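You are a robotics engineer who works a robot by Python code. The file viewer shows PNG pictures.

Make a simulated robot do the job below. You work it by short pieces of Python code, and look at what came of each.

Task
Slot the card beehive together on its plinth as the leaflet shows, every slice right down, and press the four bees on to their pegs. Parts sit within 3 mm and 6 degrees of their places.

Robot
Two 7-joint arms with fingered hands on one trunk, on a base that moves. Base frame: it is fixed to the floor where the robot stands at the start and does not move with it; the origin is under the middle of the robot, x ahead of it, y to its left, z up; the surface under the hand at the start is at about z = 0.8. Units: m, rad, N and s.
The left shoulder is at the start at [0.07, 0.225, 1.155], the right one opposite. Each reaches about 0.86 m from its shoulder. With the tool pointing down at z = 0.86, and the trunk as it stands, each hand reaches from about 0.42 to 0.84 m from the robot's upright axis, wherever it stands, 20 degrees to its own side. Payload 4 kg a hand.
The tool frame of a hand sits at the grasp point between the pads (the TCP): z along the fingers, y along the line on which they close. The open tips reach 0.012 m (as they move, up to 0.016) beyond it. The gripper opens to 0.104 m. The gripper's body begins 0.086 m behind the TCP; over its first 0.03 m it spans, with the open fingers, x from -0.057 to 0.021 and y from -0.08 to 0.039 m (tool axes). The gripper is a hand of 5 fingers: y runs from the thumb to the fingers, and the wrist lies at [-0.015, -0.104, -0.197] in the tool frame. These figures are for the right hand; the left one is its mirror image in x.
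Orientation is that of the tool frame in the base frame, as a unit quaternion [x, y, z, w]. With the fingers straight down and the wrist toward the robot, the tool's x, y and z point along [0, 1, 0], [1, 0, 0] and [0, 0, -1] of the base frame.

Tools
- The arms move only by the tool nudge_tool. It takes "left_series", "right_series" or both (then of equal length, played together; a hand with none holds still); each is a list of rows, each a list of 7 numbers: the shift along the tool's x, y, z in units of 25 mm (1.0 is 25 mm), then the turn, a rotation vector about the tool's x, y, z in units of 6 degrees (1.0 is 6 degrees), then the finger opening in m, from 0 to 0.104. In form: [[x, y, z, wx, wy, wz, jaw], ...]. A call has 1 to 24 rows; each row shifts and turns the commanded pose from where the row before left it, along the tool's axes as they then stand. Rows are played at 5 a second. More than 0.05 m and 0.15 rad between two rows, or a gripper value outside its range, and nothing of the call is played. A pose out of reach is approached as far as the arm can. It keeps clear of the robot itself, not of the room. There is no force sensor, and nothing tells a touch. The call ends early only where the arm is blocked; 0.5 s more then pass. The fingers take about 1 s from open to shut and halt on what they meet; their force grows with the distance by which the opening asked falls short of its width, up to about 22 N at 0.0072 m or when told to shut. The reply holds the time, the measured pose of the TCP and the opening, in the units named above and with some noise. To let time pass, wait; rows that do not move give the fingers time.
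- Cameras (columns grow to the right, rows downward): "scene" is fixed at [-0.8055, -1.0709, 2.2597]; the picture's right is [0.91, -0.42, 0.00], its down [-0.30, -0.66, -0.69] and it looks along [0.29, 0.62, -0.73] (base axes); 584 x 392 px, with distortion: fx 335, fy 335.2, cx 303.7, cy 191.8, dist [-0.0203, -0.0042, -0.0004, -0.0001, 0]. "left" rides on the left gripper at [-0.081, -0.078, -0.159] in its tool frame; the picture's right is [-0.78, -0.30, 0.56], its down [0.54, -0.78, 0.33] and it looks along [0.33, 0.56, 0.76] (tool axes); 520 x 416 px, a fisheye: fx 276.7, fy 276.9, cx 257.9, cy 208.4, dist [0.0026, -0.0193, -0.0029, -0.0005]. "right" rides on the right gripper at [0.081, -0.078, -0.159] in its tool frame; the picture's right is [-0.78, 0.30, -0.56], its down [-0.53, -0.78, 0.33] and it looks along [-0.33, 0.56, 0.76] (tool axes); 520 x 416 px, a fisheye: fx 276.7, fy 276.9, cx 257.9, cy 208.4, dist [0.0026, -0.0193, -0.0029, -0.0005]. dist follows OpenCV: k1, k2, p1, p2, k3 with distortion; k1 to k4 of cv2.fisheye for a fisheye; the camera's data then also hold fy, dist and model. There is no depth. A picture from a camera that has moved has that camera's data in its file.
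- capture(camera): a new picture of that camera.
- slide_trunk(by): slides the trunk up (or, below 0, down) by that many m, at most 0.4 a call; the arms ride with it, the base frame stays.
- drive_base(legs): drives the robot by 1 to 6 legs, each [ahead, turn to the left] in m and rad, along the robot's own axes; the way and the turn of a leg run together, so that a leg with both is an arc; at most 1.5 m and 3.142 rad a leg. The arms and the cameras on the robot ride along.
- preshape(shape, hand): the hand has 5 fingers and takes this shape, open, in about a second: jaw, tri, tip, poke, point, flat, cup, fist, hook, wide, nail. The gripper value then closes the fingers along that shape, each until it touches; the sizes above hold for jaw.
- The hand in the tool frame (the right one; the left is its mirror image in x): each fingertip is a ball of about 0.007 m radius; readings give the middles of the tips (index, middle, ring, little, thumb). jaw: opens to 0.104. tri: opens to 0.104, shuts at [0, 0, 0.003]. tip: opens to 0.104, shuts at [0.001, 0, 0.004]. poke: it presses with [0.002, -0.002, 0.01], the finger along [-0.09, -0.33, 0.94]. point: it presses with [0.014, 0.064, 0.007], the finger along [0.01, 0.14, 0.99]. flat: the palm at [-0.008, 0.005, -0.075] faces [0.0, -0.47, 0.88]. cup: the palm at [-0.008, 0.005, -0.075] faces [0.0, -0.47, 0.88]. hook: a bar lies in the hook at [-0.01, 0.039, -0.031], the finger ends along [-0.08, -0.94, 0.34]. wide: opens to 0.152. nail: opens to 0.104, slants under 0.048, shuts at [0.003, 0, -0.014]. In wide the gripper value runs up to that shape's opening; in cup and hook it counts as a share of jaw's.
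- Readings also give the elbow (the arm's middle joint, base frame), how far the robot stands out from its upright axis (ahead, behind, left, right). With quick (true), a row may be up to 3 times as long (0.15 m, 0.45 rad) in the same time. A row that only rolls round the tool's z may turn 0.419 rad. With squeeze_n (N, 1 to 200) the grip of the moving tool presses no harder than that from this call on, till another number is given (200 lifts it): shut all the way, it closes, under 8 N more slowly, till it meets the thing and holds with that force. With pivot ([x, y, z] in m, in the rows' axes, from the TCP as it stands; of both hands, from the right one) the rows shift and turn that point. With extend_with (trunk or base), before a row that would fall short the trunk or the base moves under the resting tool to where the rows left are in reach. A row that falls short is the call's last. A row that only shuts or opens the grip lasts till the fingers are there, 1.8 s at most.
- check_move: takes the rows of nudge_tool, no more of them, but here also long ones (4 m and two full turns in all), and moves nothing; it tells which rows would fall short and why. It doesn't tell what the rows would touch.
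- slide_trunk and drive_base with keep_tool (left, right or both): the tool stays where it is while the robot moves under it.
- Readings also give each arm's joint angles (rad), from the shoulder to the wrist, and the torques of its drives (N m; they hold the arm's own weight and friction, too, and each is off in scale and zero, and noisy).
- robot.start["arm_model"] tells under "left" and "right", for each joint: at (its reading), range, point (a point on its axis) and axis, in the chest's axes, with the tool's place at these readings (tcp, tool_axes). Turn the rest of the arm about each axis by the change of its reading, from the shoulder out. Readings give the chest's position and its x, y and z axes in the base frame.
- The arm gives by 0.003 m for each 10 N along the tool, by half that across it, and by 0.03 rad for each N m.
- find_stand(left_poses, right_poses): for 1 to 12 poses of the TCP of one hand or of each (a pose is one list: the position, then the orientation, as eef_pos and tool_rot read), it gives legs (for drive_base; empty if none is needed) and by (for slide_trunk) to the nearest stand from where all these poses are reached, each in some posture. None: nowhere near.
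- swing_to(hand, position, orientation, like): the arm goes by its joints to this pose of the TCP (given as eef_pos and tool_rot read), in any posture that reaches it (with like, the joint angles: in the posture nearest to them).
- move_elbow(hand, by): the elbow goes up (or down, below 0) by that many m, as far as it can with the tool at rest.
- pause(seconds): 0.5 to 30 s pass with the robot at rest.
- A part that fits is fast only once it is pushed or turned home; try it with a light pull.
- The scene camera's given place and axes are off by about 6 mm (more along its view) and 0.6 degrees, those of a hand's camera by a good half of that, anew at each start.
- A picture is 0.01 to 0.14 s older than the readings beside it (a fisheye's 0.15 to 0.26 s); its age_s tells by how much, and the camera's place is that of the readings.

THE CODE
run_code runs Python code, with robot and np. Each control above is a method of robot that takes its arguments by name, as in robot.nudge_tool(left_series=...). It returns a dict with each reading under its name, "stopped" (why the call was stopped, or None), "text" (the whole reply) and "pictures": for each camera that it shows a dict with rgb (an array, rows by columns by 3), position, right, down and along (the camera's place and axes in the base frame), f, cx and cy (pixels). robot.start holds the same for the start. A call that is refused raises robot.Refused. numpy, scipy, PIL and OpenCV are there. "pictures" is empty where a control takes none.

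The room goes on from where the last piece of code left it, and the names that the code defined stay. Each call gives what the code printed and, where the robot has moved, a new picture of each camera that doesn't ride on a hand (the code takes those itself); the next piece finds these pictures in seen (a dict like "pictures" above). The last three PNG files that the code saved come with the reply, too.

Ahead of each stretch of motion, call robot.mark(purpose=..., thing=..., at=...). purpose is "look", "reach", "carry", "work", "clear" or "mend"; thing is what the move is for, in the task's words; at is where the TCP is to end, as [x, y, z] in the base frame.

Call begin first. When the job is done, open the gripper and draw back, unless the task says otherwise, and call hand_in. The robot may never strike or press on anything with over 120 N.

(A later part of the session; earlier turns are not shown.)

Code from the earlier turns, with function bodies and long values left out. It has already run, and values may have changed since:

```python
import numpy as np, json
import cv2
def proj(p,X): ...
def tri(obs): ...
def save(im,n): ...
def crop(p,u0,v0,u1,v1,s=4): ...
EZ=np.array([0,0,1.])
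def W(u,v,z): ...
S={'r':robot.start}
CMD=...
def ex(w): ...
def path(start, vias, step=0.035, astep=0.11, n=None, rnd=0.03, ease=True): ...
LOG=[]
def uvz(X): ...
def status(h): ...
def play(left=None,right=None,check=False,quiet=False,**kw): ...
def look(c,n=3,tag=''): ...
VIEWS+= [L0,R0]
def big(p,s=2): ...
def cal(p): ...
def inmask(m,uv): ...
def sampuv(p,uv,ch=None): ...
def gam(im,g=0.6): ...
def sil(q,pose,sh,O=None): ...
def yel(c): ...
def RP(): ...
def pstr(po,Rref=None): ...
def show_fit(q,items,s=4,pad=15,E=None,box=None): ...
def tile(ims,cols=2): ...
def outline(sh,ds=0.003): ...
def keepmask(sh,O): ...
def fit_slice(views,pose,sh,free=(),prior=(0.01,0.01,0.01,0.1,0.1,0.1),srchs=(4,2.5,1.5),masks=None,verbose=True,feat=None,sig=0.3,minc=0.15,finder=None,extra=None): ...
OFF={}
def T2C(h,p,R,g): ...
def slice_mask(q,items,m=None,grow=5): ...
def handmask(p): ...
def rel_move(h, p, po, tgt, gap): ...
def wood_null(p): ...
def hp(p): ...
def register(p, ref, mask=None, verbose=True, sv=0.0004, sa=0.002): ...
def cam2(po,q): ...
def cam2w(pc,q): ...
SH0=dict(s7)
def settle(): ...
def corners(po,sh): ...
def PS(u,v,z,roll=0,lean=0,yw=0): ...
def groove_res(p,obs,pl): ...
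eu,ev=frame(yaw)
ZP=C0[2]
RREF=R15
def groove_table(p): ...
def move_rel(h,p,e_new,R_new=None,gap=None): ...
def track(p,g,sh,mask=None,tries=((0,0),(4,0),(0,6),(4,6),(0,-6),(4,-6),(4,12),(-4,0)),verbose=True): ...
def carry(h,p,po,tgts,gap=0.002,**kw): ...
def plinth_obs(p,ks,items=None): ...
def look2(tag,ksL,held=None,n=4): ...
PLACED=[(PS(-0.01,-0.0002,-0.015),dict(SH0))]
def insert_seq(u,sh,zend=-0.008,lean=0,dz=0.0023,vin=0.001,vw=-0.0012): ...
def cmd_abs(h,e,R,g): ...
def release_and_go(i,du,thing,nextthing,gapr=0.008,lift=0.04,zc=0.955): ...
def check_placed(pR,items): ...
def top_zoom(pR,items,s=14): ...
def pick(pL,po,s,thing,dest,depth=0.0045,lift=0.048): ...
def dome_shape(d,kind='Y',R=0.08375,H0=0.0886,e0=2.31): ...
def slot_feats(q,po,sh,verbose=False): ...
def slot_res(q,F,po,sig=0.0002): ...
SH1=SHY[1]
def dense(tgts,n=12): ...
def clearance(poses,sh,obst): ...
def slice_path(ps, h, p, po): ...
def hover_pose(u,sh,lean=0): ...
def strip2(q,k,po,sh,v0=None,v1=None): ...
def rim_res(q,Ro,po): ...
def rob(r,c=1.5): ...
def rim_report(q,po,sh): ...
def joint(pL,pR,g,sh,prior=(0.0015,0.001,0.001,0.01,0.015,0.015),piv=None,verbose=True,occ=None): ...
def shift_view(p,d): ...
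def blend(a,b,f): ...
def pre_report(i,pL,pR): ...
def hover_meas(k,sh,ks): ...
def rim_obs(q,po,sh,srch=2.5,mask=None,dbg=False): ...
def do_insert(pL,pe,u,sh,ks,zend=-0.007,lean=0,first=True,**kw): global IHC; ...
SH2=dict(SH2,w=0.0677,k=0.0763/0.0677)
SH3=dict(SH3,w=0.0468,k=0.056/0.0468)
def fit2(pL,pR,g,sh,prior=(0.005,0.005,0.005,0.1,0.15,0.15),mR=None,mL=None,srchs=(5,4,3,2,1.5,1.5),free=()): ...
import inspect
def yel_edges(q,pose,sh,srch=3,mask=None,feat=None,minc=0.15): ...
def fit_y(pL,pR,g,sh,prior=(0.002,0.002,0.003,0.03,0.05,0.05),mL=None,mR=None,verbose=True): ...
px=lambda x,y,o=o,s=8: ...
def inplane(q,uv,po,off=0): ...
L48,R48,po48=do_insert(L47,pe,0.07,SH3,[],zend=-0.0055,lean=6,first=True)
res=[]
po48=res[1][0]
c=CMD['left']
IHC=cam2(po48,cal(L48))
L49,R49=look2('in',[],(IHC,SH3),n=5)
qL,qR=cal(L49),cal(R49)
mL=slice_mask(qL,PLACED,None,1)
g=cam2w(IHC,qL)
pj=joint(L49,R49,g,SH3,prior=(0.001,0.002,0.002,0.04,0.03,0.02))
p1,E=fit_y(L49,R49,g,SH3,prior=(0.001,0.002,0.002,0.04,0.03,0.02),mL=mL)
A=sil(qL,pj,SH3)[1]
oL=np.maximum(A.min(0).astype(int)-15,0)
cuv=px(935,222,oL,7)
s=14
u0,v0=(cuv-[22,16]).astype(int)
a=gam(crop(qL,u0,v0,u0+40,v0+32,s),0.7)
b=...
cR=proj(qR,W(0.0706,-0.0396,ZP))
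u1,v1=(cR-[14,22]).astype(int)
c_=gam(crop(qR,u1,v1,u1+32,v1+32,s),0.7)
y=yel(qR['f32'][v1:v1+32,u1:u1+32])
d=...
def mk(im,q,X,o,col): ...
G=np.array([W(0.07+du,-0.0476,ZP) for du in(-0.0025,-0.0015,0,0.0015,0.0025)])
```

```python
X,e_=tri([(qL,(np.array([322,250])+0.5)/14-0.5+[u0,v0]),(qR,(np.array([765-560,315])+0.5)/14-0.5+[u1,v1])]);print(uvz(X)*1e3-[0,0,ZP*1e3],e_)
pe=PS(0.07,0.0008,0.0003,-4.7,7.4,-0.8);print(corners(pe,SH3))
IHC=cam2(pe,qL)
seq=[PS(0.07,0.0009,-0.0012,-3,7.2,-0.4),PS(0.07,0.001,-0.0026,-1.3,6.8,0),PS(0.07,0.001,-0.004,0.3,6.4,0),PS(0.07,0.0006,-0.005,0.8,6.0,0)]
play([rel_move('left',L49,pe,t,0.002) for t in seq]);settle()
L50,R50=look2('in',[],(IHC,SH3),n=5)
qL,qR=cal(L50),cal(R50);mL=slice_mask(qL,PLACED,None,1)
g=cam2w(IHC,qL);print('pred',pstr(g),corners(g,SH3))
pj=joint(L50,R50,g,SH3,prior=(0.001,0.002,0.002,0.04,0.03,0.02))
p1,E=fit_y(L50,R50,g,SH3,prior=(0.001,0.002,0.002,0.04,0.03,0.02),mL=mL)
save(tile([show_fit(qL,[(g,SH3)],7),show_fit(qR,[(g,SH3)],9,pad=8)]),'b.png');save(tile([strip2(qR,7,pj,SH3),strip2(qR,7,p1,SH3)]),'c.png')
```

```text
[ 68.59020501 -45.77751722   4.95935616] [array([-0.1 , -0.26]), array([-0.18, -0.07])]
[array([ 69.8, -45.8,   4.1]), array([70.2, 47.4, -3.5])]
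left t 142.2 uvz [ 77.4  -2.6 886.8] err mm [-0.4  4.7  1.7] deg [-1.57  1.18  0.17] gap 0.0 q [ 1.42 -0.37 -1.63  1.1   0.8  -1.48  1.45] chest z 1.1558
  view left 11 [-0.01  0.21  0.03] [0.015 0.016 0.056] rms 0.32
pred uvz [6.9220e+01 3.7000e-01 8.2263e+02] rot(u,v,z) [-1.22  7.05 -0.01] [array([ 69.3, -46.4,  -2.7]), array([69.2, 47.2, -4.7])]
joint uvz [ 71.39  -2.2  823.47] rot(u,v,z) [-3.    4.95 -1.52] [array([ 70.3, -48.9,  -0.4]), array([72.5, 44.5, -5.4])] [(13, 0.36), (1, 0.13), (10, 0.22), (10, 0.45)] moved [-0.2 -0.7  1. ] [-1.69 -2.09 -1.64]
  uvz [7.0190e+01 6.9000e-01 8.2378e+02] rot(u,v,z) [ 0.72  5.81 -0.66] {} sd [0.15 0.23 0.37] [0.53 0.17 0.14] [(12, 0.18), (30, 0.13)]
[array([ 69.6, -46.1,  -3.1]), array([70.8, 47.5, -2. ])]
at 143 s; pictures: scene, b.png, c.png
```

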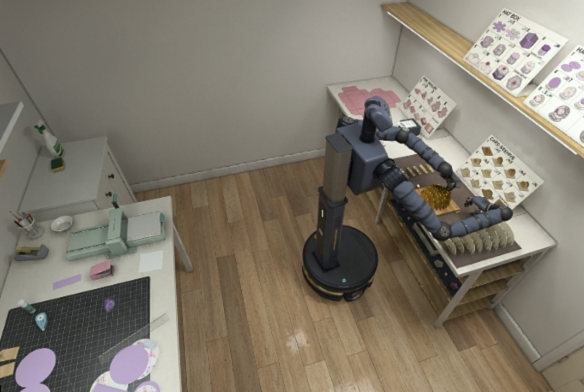

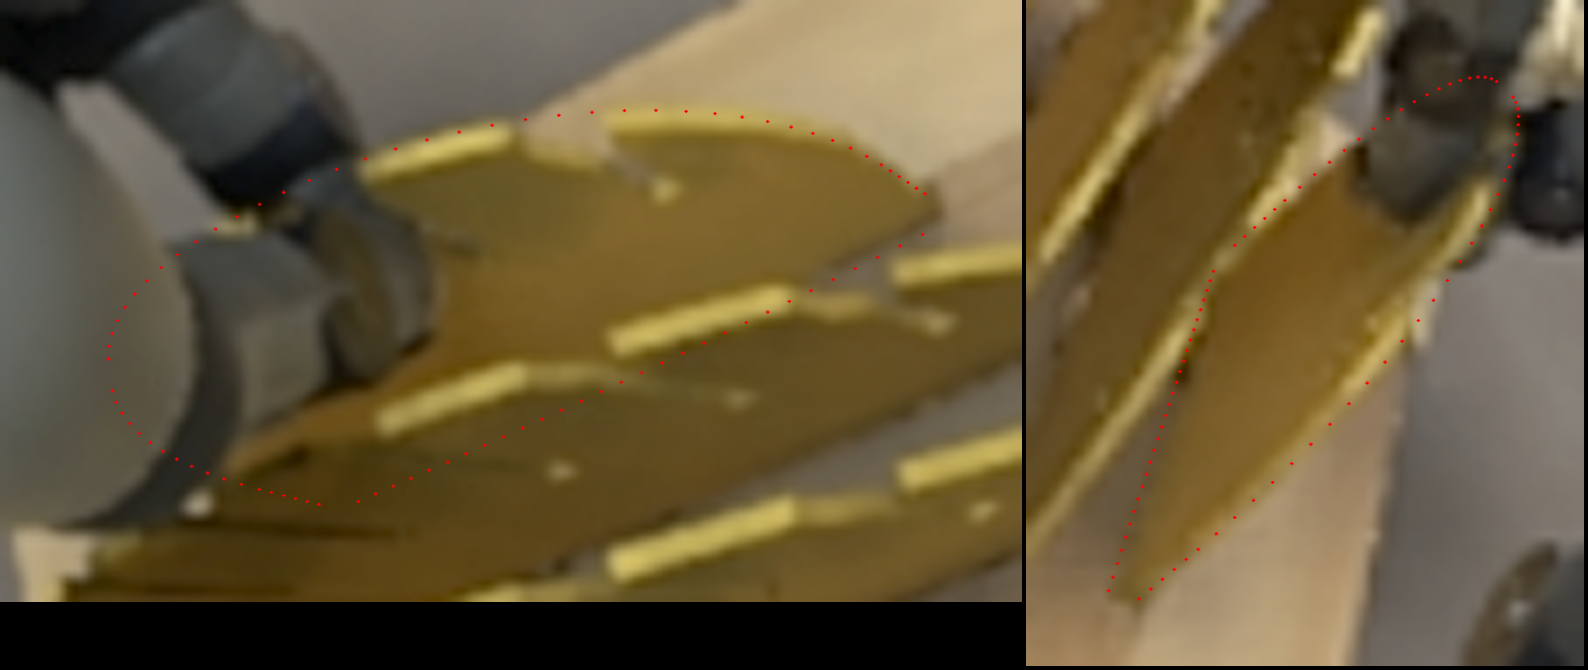

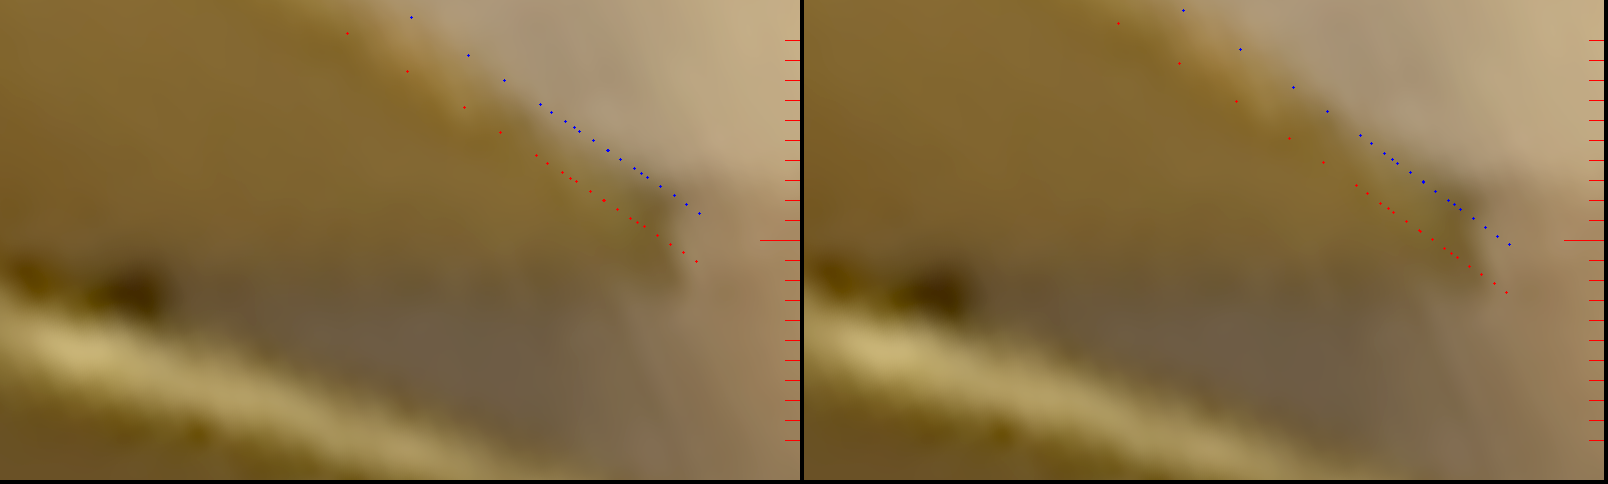

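```python
def zc_(p,X,w=36,h=30,s=12,g_=0.7):
    q=cal(p);c=proj(q,X);u0,v0=(c-[w/2,h/2]).astype(int);im=gam(crop(q,u0,v0,u0+w,v0+h,s),g_)
    for x in proj(q,G): cv2.circle(im,tuple(np.round((x-[u0,v0]+0.5)*s-0.5).astype(int).tolist()),2,(0,255,0),-1)
    return im
save(np.vstack([np.hstack([zc_(p,W(0.07,-0.042,ZP)) for p in (L48,L49,L50)]),np.hstack([zc_(p,W(0.07,-0.04,ZP+0.004)) for p in (R48,R49,R50)])]),'a.png')
print(robot.start['arm_model']['left'][1] if isinstance(robot.start['arm_model']['left'],list) else robot.start['arm_model']['left'])
save(tile([L50['rgb'],R50['rgb']]),'b.png')
```

```text
{'at': [1.40255, -0.25674, -0.63041, 1.26763, 0.28588, -2.0087, 0.75416], 'range': [[-1.15192, 2.96706], [-0.40143, 2.56563], [-2.56563, 2.56563], [0.03491, 2.51327], [-2.86234, 2.86234], [-2.00713, 2.00713], [-3.00197, 3.00197]], 'point': [[0.0698, 0.1553, 0.0], [0.0698, 0.2253, 0.0], [0.1642, 0.2001, -0.016], [0.3843, 0.13, -0.0369], [0.4296, 0.0671, 0.0281], [0.4871, -0.0636, 0.1832], [0.5202, -0.0635, 0.1392]], 'axis': [[0.0, -1.0, 0.0002], [0.1673, 0.0002, 0.9859], [-0.9536, 0.254, 0.1618], [-0.3009, -0.7814, -0.5467], [-0.2729, 0.6199, -0.7357], [-0.5463, -0.7293, -0.4119], [-0.6014, -0.0007, 0.7989]], 'slides': [False, False, False, False, False, False, False], 'tcp': [0.5915, -0.0784, -0.0141], 'tool_axes': [[-0.0009, 1.0, 0.0001], [1.0, 0.0009, -0.0005], [-0.0005, 0.0001, -1.0]]}
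at 143 s; pictures: a.png, b.png
```

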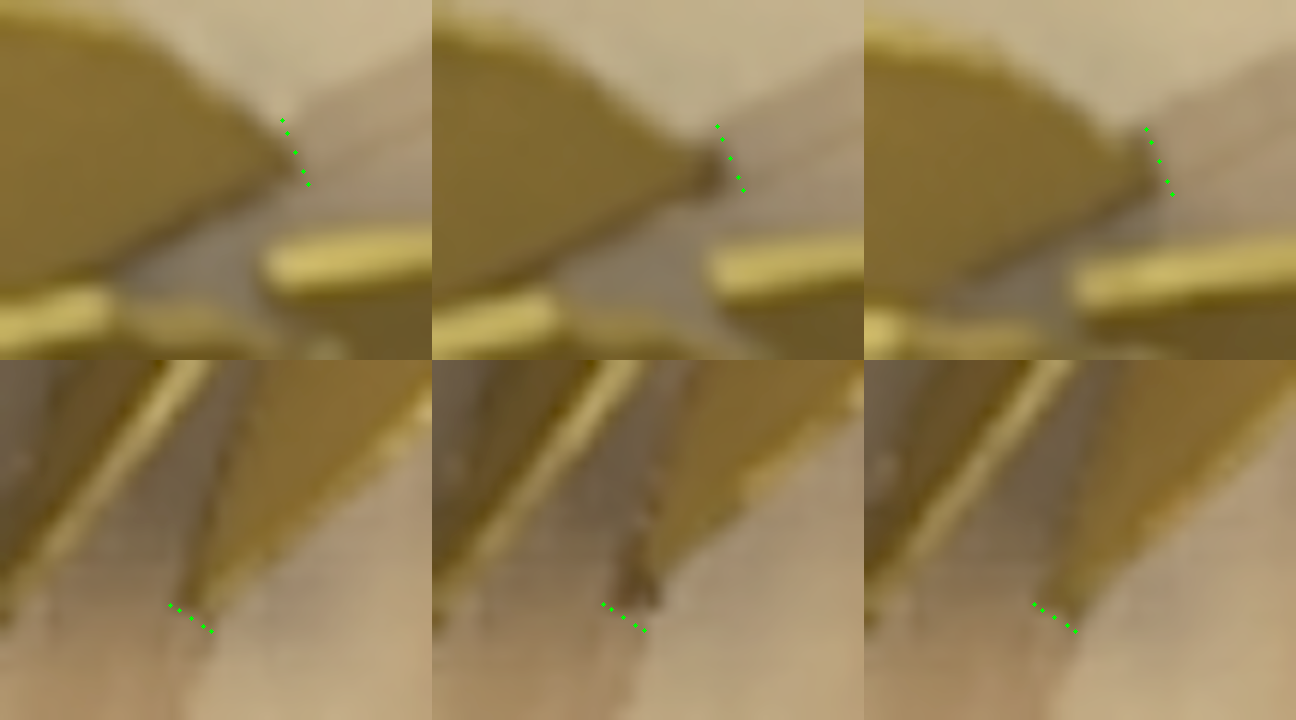

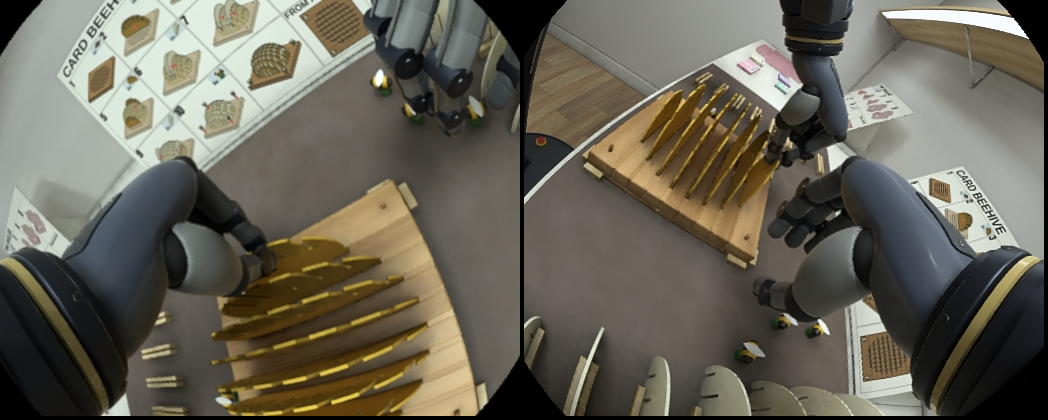

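```python
c=CMD['left'];e=c[0]+OFF['left'][0]
robot.mark(purpose='clear',thing='eighth yellow slice',at=(e+0.04*EZ).tolist())
play([(c[0]+0.0025*eu+0.0005*EZ+0.001*ev,c[1],0.007),(c[0]+0.003*eu+0.002*EZ+0.002*ev,c[1],0.007),(c[0]+0.004*eu+0.008*EZ+0.003*ev,c[1],0.007)],quiet=True)
c=CMD['left'];play(path(c,[(c[0]+0.002*eu+0.032*EZ+0.012*ev,ex(-eu*0.07)@c[1],0.008)],n=4));settle()
R51=look('right',4,'y8');register(R51,RREF,verbose=False);L51=look('left',4,'y8')
PLACED.append((PS(0.07,0,-0.015),SH3))
def placed_report(p,items=None):
    q=cal(p)
    for it in items or PLACED:
        Ro=rim_obs(q,*it);po=it[0];r=rim_res(q,Ro,po);X=po[0]+Ro[:,0:1]*po[1][:,1]+Ro[:,1:2]*po[1][:,2];sens=((proj(q,X+po[1][:,0]*0.001)-proj(q,X))*Ro[:,4:6]).sum(1)
        print('  placed',(uvz(po[0])[:2]*1e3).round(),len(Ro),np.round(np.median(-r/sens),2) if len(Ro) else '')
placed_report(R51)
save(top_zoom(R51,PLACED,7),'b.png');save(show_fit(cal(L51),PLACED,4),'a.png')
```

```text
left t 145.2 uvz [ 82.7  12.6 928.4] err mm [-1.   5.   3.3] deg [-1.56  1.14  0.21] gap 0.0044 q [ 1.46 -0.27 -1.54  1.22  0.82 -1.5   1.45] chest z 1.1558
  placed [-10.  -0.] 41 0.06
  placed [10. -0.] 39 0.21
  placed [30. -0.] 34 0.05
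  placed [-30.  -0.] 34 0.27
  placed [50. -0.] 23 0.09
  placed [-50.  -0.] 31 -0.03
  placed [-70.  -0.] 18 -0.1
  placed [70.  0.] 10 0.29
at 146 s; pictures: scene, b.png, a.png
```

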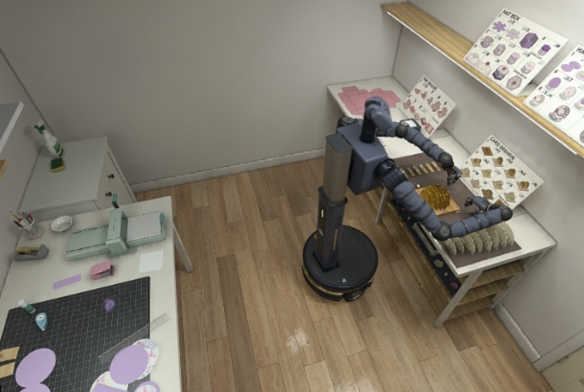

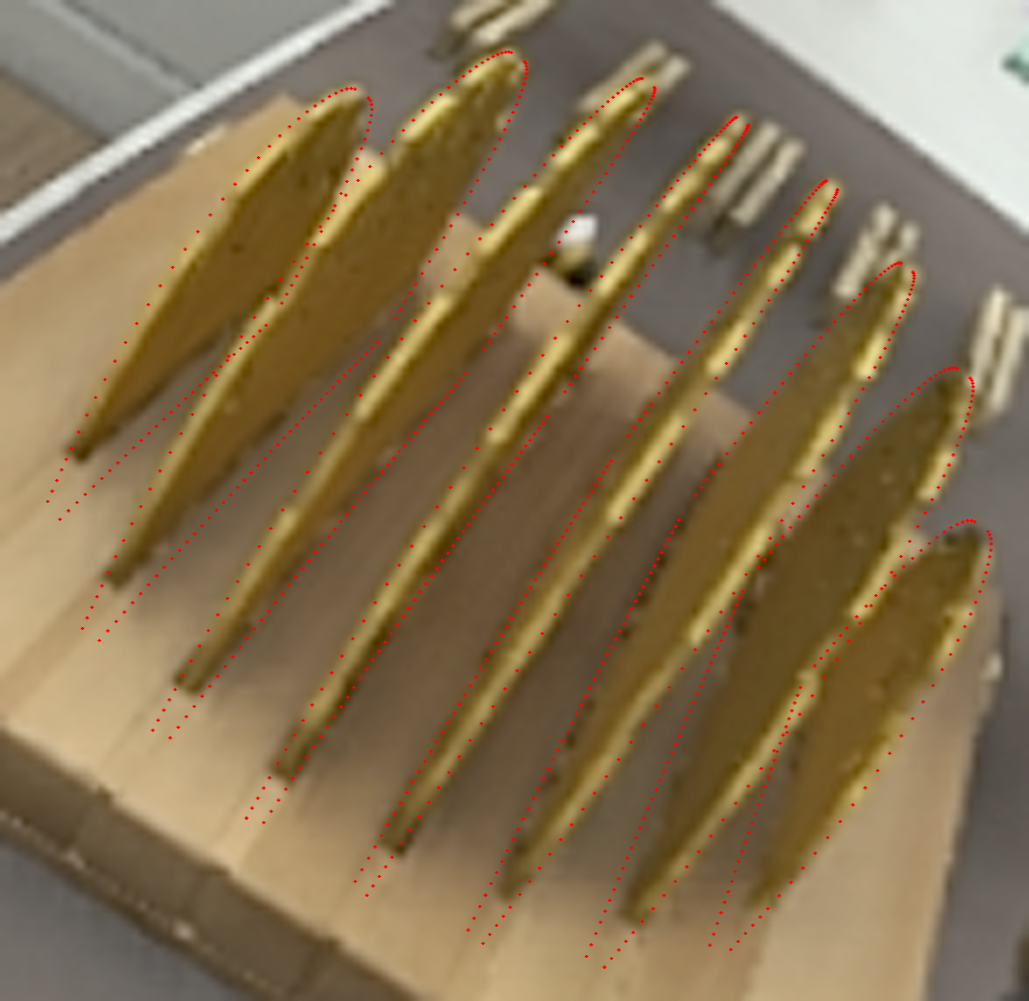

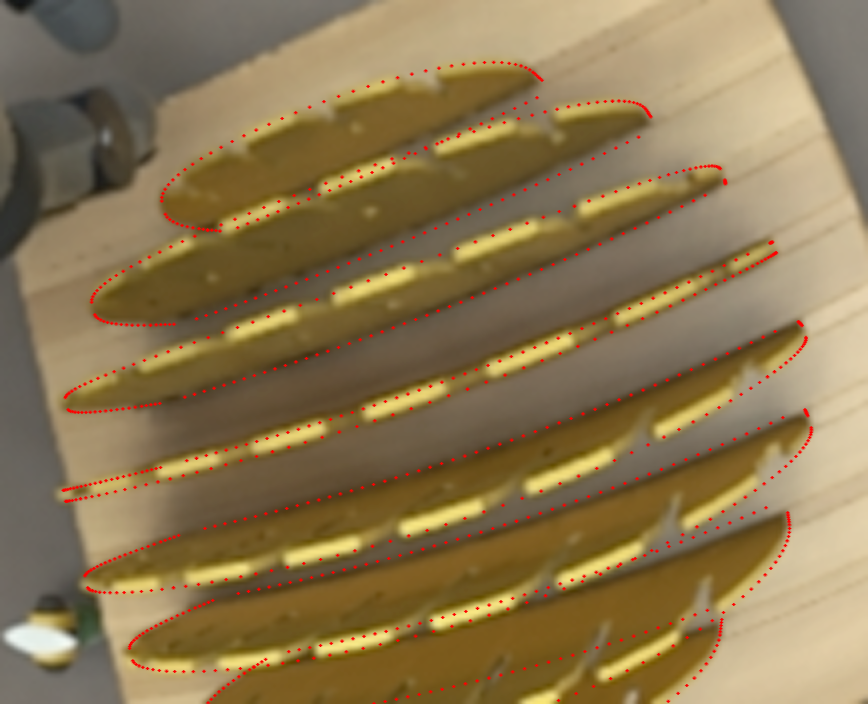

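```python
print(OFF, LOG[-3][0]['text'][:1200])
print([(v['cam'],v['tag'],(uvz(v['position'])*1e3).round()) for v in VIEWS if v['cam']=='right'][:12])
print(S['r'].keys())
```

```text
{'left': (array([-0.0015,  0.0013,  0.    ]), array([[ 0.99998896,  0.00175103,  0.00436102],
       [-0.00173961,  0.99999505, -0.00262179],
       [-0.00436559,  0.00261417,  0.99998705]])), 'right': (array([ 9.07163484e-05,  4.80568193e-04, -4.60635493e-04]), array([[ 0.99999579,  0.00130104,  0.00259308],
       [-0.00129511,  0.99999654, -0.00228821],
       [-0.00259605,  0.00228484,  0.99999402]]))} time_s: 142.2
left_eef_pos: [0.5215, -0.2244, 0.8868]
left_tool_rot: [0.724, 0.688, 0.023, -0.026]
left_finger_gap: 0.0
left_shape: tip
left_fingertips: [[-0.0016, 0.0032, 0.0037], [0.0089, -0.0027, -0.0555], [0.0247, -0.0061, -0.0626], [0.0359, -0.0071, -0.0679], [-0.0001, -0.004, 0.0034]]
left_joint angles: [1.417, -0.368, -1.627, 1.096, 0.798, -1.485, 1.449]
left_joint torques: [14.56, -1.22, 5.34, 0.36, -0.92, 0.35, -0.06]
left_elbow: [0.3664, 0.0871, 1.1096]
right_eef_pos: [0.5021, -0.3926, 0.9081]
right_tool_rot: [0.073, 0.982, 0.173, 0.011]
right_finger_gap: 0.0303
right_shape: jaw
right_fingertips: [[0.0067, 0.02, 0.0044], [-0.0104, 0.0216, 0.0041], [-0.0267, 0.023, 0.0001], [-0.0422, 0.025, -0.0119], [-0.0008, -0.0231, 0.0034]]
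right_joint angles: [0.578, 0.918, -0.152, 1.223, 1.883, -1.738, -1.386]
right_joint torques: [11.62, 10.58, 5.0, 3.37, 1.03, 0.23, 0.05]
right_elbow: [0.196, -0.4865, 0.9996]
left joints allow a turn about the tool's z of: [1.745, 0.0]
trunk travel left (down, up): [-0.65, 0.29]
robot x, y, heading: [0.0007, -0.0025, 0.0]
stands out: [0.564, 0.27, 0.308, 0.612]
chest position: [-0.0002, -0.0007, 1.1558]
chest axes: [[1.0, 0.0, -0.0001], [0.0, 1.0, 
[('right', 'start', array([-172., -127., 1211.])), ('right', '', array([ -84., -263., 1162.])), ('right', '', array([-1.000e+00, -2.980e+02,  1.031e+03])), ('right', 'grip0', array([-1.000e+00, -2.980e+02,  1.032e+03])), ('right', 'grip0b', array([-1.000e+00, -2.980e+02,  1.032e+03])), ('right', 'lift0', array([-1.000e+00, -2.980e+02,  1.032e+03])), ('right', 'hover0', array([-1.000e+00, -2.990e+02,  1.032e+03])), ('right', 'low0', array([-1.000e+00, -2.990e+02,  1.032e+03])), ('right', 'low0b', array([-1.000e+00, -2.990e+02,  1.032e+03])), ('right', 'low0c', array([-1.000e+00, -2.990e+02,  1.032e+03])), ('right', 'in0', array([-1.000e+00, -2.990e+02,  1.032e+03])), ('right', 'rel0', array([-1.000e+00, -2.990e+02,  1.032e+03]))]
dict_keys(['stopped', 'text', 'time_s', 'left_eef_pos', 'left_tool_rot', 'left_finger_gap', 'left_shape', 'left_fingertips', 'left_joint angles', 'left_joint torques', 'left_elbow', 'right_eef_pos', 'right_tool_rot', 'right_finger_gap', 'right_shape', 'right_fingertips', 'right_joint angles', 'right_joint torques', 'right_elbow', 'trunk travel left (down, up)', 'robot x, y, heading', 'stands out', 'chest position', 'chest axes', 'pictures'])
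at 146 s; pictures: none, as the robot has not moved
```

```python
print(LOG[-3][0]['text'][1200:]);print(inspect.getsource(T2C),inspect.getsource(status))
print(len(VIEWS),[(i,v['cam'],v['tag']) for i,v in enumerate(VIEWS[:8])])
save(tile([big(VIEWS[i]['rgb'],1) if False else VIEWS[i]['rgb'] for i in range(len(VIEWS[:6])) if VIEWS[i]['cam']=='right'][:3]),'a.png')
save(cv2.resize(R51['rgb'],None,fx=2.5,fy=2.5,interpolation=cv2.INTER_CUBIC),'b.png')
save(cv2.resize(L51['rgb'],None,fx=2.5,fy=2.5,interpolation=cv2.INTER_CUBIC),'c.png')
```

```text
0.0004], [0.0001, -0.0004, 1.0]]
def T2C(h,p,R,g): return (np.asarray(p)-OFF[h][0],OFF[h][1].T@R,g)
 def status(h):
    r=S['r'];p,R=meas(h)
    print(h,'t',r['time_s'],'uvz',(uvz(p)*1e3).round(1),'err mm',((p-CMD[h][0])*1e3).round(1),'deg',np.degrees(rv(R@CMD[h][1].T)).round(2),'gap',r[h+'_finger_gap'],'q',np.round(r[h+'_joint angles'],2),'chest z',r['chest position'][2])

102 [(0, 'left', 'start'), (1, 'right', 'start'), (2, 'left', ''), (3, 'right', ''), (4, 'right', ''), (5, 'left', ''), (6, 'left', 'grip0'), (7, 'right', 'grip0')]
at 146 s; pictures: a.png, b.png, c.png
```

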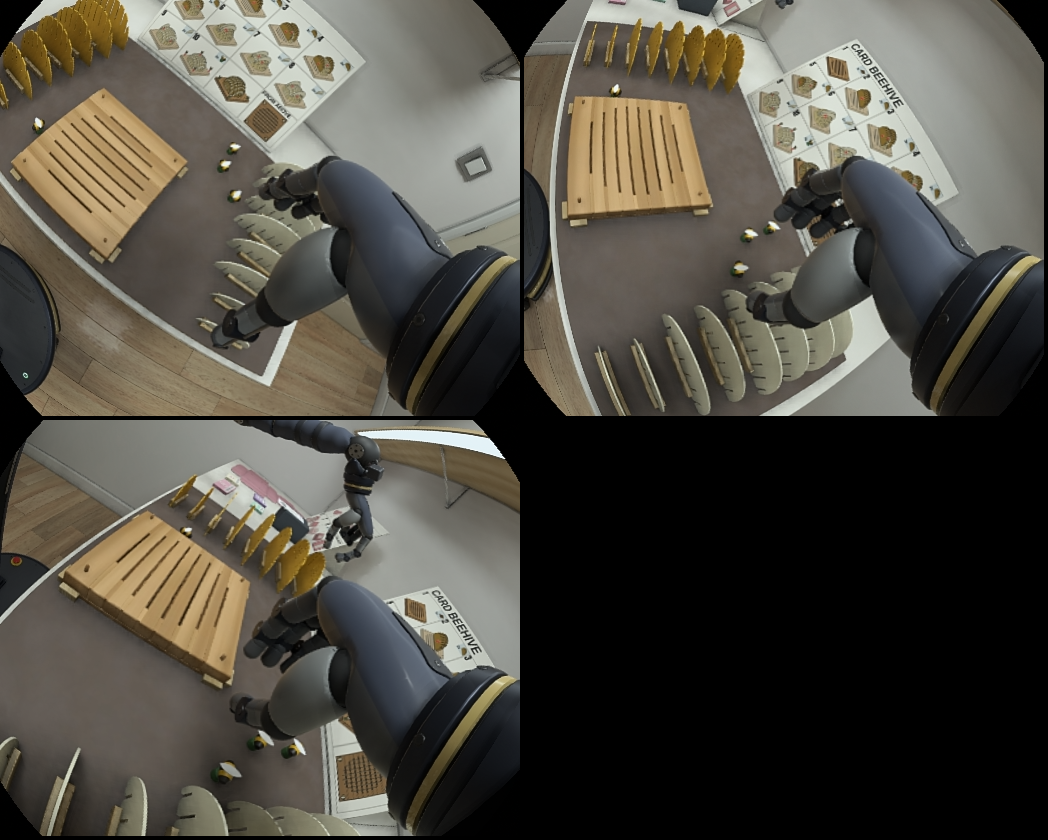

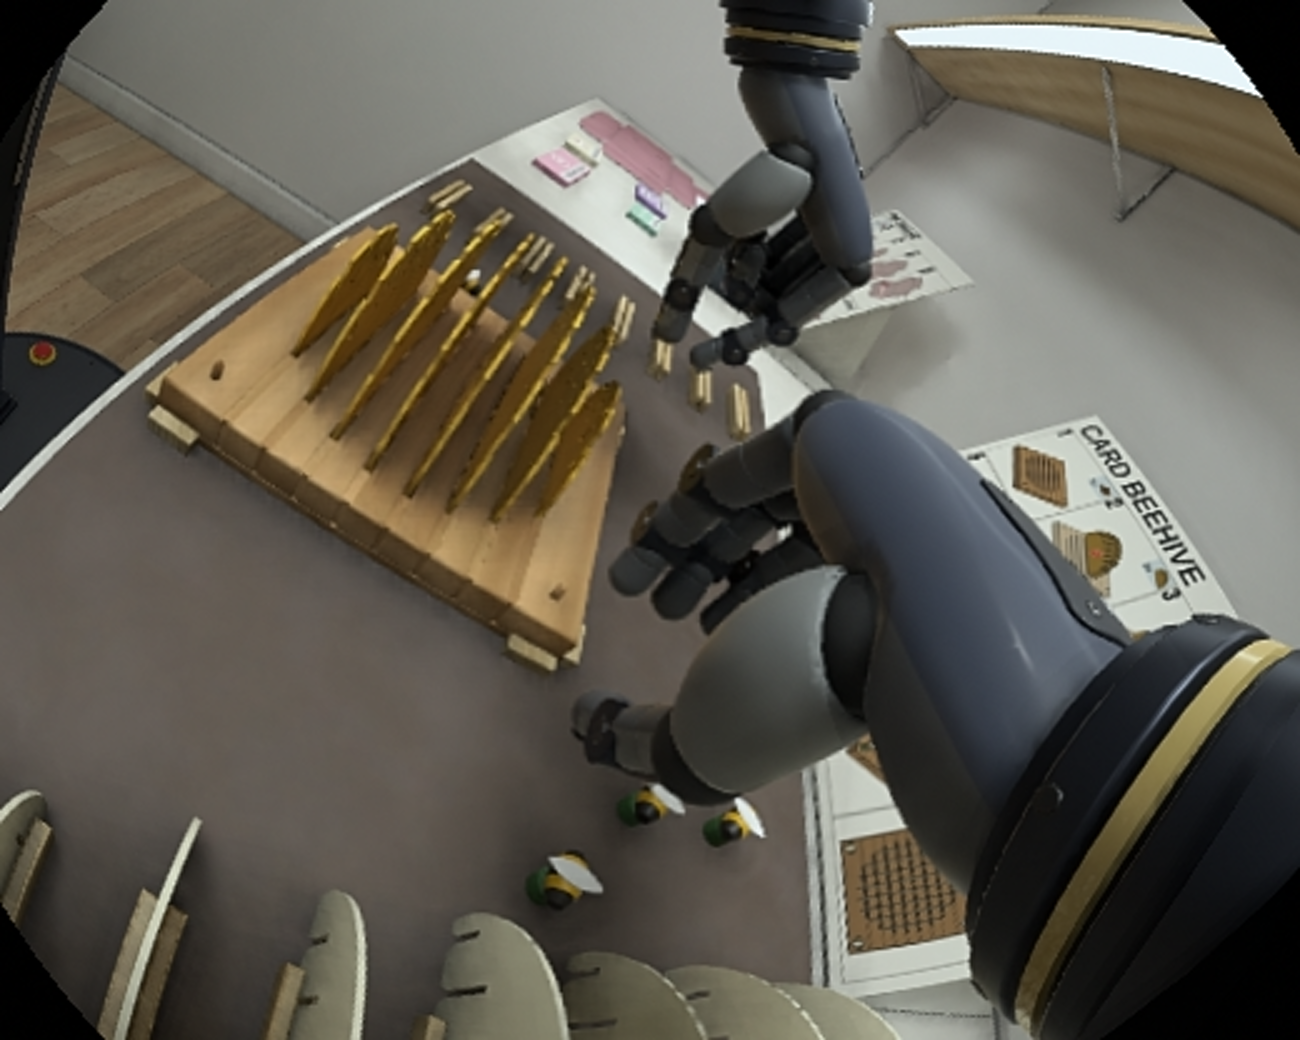

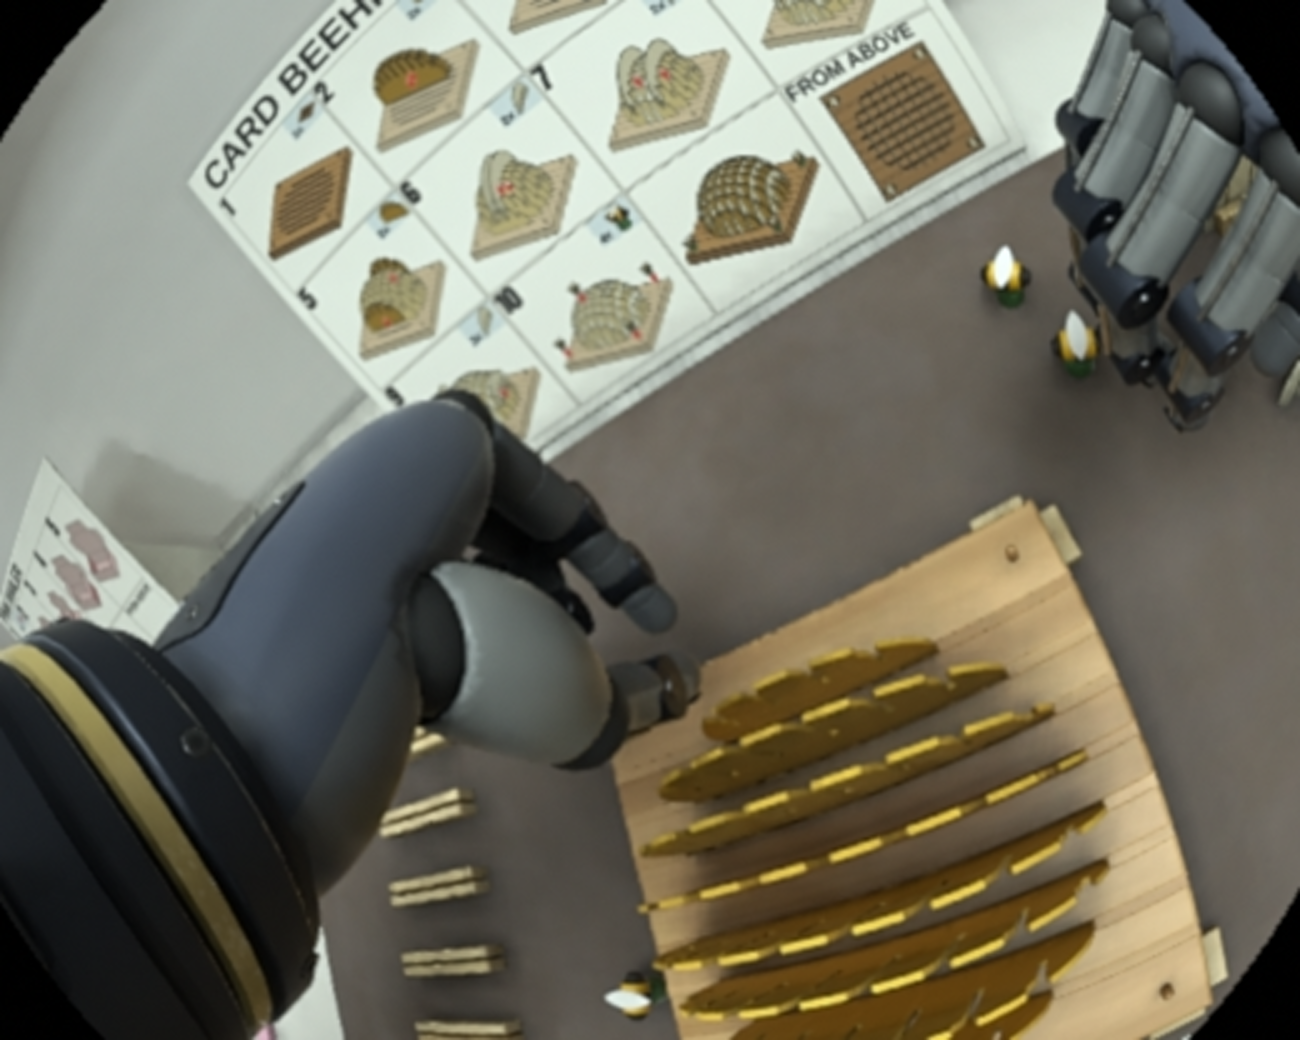

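```python
PSH=[dict(dome_shape(d,'P')) for d in(0.01,0.03,0.05,0.07)]
for s_,y in zip(PSH,(SH0,SH1,SH2,SH3)):
    print(s_,y)
    for k in('w','k','e'): s_[k]=y[k]
def pale_edges(q,pose,sh,srch=3,mask=None,feat=None,minc=0.15):
    O=outline(sh);X,uv,nn,vis=sil(q,pose,sh,O)
    t=np.arange(-srch-3,srch+3.01,0.25);tg=np.stack([-nn[:,1],nn[:,0]],1)
    Pp=uv[:,None,:]+t[None,:,None]*nn[:,None,:]
    C=(sampuv(q,Pp)*2+sampuv(q,Pp+0.8*tg[:,None])+sampuv(q,Pp-0.8*tg[:,None]))/4
    ok=keepmask(sh,O)&inmask(handmask(q) if mask is None else mask,Pp[:,8:-8]).all(1);out=[]
    Gn=C[...,1]
    for i in np.where(ok)[0]:
        g=Gn[i,:-4]-Gn[i,4:];g=g[10:-10];j=g.argmax()
        if j in(0,len(g)-1) or g[j]<7: continue
        jc=j+12;ci=C[i,jc-7:jc-3].mean(0)
        if ci[1]-ci[2]<6 or ci[0]-ci[1]>0.09*ci[1]+4: continue
        ww=np.clip(g-0.5*g[j],0,None);ww[:max(0,j-6)]=0;ww[j+7:]=0
        out.append((i,*(uv[i]+(ww*t[12:-12]).sum()/ww.sum()*nn[i])))
    return np.array(out).reshape(-1,3)
def rackpose(u,v): return (W(u,v,0.807),RP())
PR=[(rackpose(-0.092+0.0465*i,-0.32),dict(PSH[3-i//2],rack=True)) for i in range(8)]
V1,V3=VIEWS[1],VIEWS[3]
save(show_fit(cal(V3),PR,4),'a.png');save(show_fit(cal(R51),PR,3),'b.png');save(show_fit(cal(V1),PR,4),'c.png')
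```

```text
{'kind': 'P', 'w': 0.08315084184781295, 'T': 0.0, 'k': 1.062123277096083, 'e': 2.2979270549035733, 't': 0.0025} {'kind': 'Y', 'w': np.float64(0.08304640515583439), 'T': np.float64(0.015025279157459574), 'k': np.float64(1.0627752607611671), 't': 0.0025, 'rack': False, 'n': 86, 'e': np.float64(2.313332348119673)}
{'kind': 'P', 'w': 0.07819247086516708, 'T': 0.0, 'k': 1.0860430332338915, 'e': 2.2513759993614286, 't': 0.0025} {'kind': 'Y', 'w': 0.07819247086516708, 'T': 0.015, 'k': 1.0860430332338915, 'e': 2.2513759993614286, 't': 0.0025}
{'kind': 'P', 'w': 0.06718677325188345, 'T': 0.0, 'k': 1.1274080578063066, 'e': 2.2068259048885226, 't': 0.0025} {'kind': 'Y', 'w': 0.0677, 'T': 0.015, 'k': 1.1270310192023636, 'e': 2.2068259048885226, 't': 0.0025}
{'kind': 'P', 'w': 0.04597893539437381, 'T': 0.0, 'k': 1.206699774451878, 'e': 2.170958366732016, 't': 0.0025} {'kind': 'Y', 'w': 0.0468, 'T': 0.015, 'k': 1.1965811965811965, 'e': 2.1709583669323633, 't': 0.0025}
at 146 s; pictures: a.png, b.png, c.png
```

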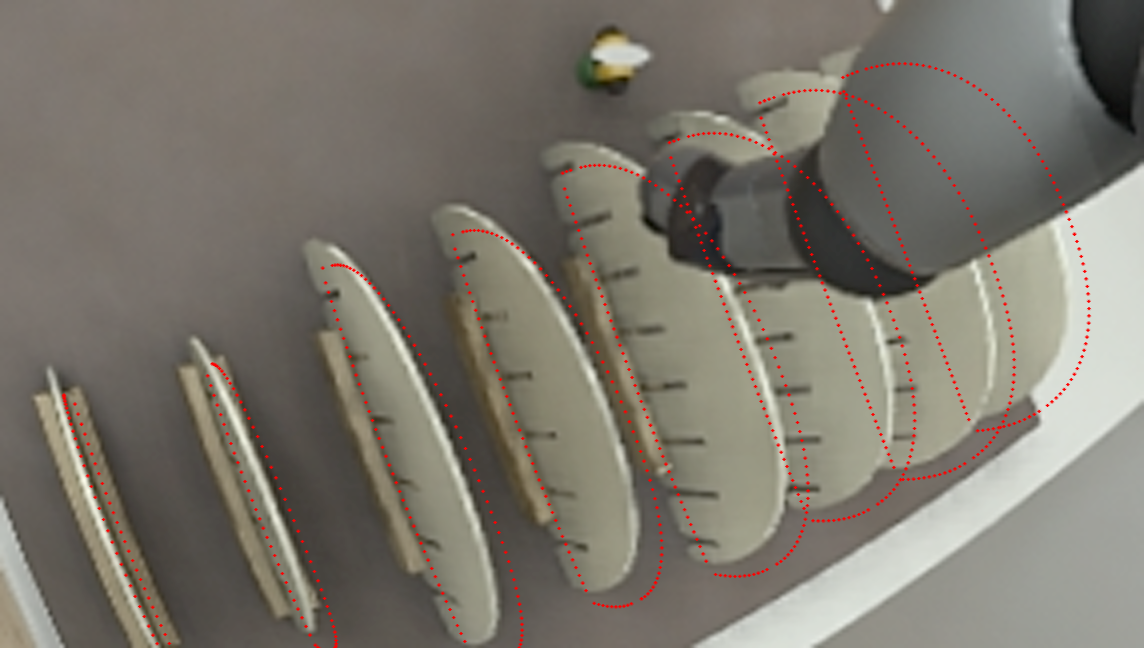

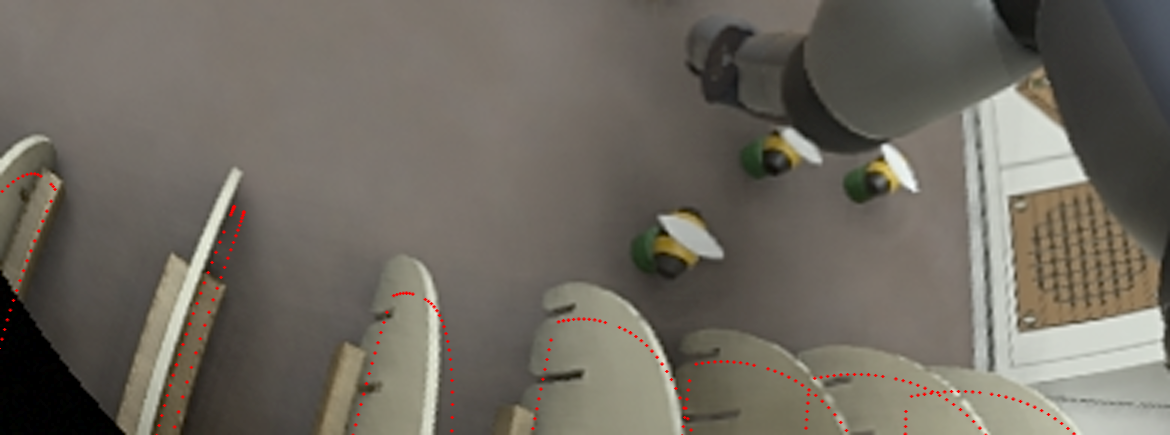

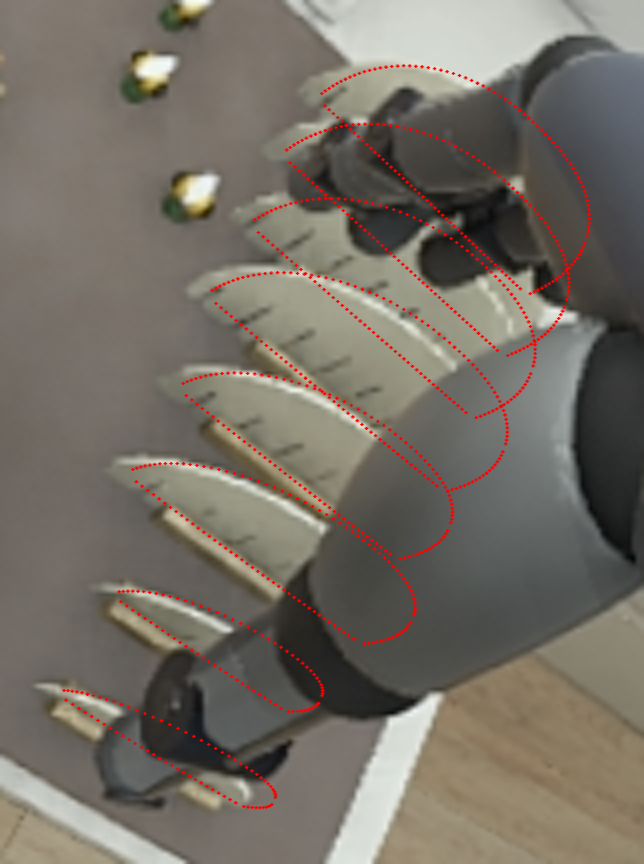

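```python
PR=[(rackpose(-0.095+0.0465*i,-0.311),dict(PSH[3-i//2],rack=True)) for i in range(8)]
Vs=[cal(V1),cal(V3),cal(R51)]
for it in range(2):
    for i in range(8):
        po,s=PR[i]
        ms=[]
        for q in Vs:
            cu=uvz(q['position'])[0];ui=uvz(po[0])[0]
            ms.append(slice_mask(q,[PR[j] for j in range(8) if j!=i and (uvz(PR[j][0][0])[0]-ui)*(cu-ui)>0 and abs(uvz(PR[j][0][0])[0]-ui)<abs(cu-ui)],grow=0))
        po,s2,E=fit_slice(Vs,po,s,prior=(0.005,0.005,0.0007,0.003,0.01,0.01),srchs=(4,2.5,1.5) if it==0 else (2,1.5),masks=ms,finder=pale_edges,verbose=it==1)
        PR[i]=(po,s)
save(show_fit(cal(V3),PR,4),'a.png');save(show_fit(cal(R51),PR,3),'b.png');save(show_fit(cal(V1),PR,4),'c.png')
```

```text
uvz [ -94.58 -312.67  806.67] rot(u,v,z) [0.   0.44 0.13] {} sd [0.35 0.74 0.69] [0.17 0.37 0.24] [(6, 0.27), (28, 0.05), 0]
  uvz [ -48.56 -311.1   805.64] rot(u,v,z) [0.03 0.06 0.27] {} sd [0.24 0.21 0.49] [0.17 0.27 0.18] [(4, 0.18), (37, 0.1), (6, 0.41)]
  uvz [  -2.65 -311.19  804.91] rot(u,v,z) [0.07 0.43 0.25] {} sd [0.16 0.14 0.25] [0.17 0.1  0.1 ] [(14, 0.34), (60, 0.08), (33, 0.22)]
  uvz [  43.3  -311.46  806.92] rot(u,v,z) [ 0.01 -0.31  0.1 ] {} sd [0.14 0.07 0.23] [0.16 0.11 0.08] [(8, 0.46), (68, 0.18), (29, 0.26)]
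  uvz [  89.16 -311.38  807.6 ] rot(u,v,z) [ 0.17 -0.34  0.27] {} sd [0.15 0.07 0.2 ] [0.16 0.14 0.08] [(5, 0.99), (59, 0.17), (30, 0.17)]
  uvz [ 134.07 -311.45  807.36] rot(u,v,z) [-0.03  0.41  0.41] {} sd [0.32 0.07 0.2 ] [0.17 0.31 0.13] [0, (35, 0.12), (24, 0.13)]
  uvz [ 179.88 -311.43  806.71] rot(u,v,z) [-0.02  0.96  0.31] {} sd [0.37 0.07 0.2 ] [0.17 0.35 0.15] [(1, 1.07), (36, 0.12), (24, 0.11)]
  uvz [ 228.42 -311.32  806.12] rot(u,v,z) [-0.03 -0.11  0.14] {} sd [0.7  0.13 0.29] [0.17 0.52 0.32] [(8, 0.54), (11, 0.14), (14, 0.17)]
at 146 s; pictures: a.png, b.png, c.png
```

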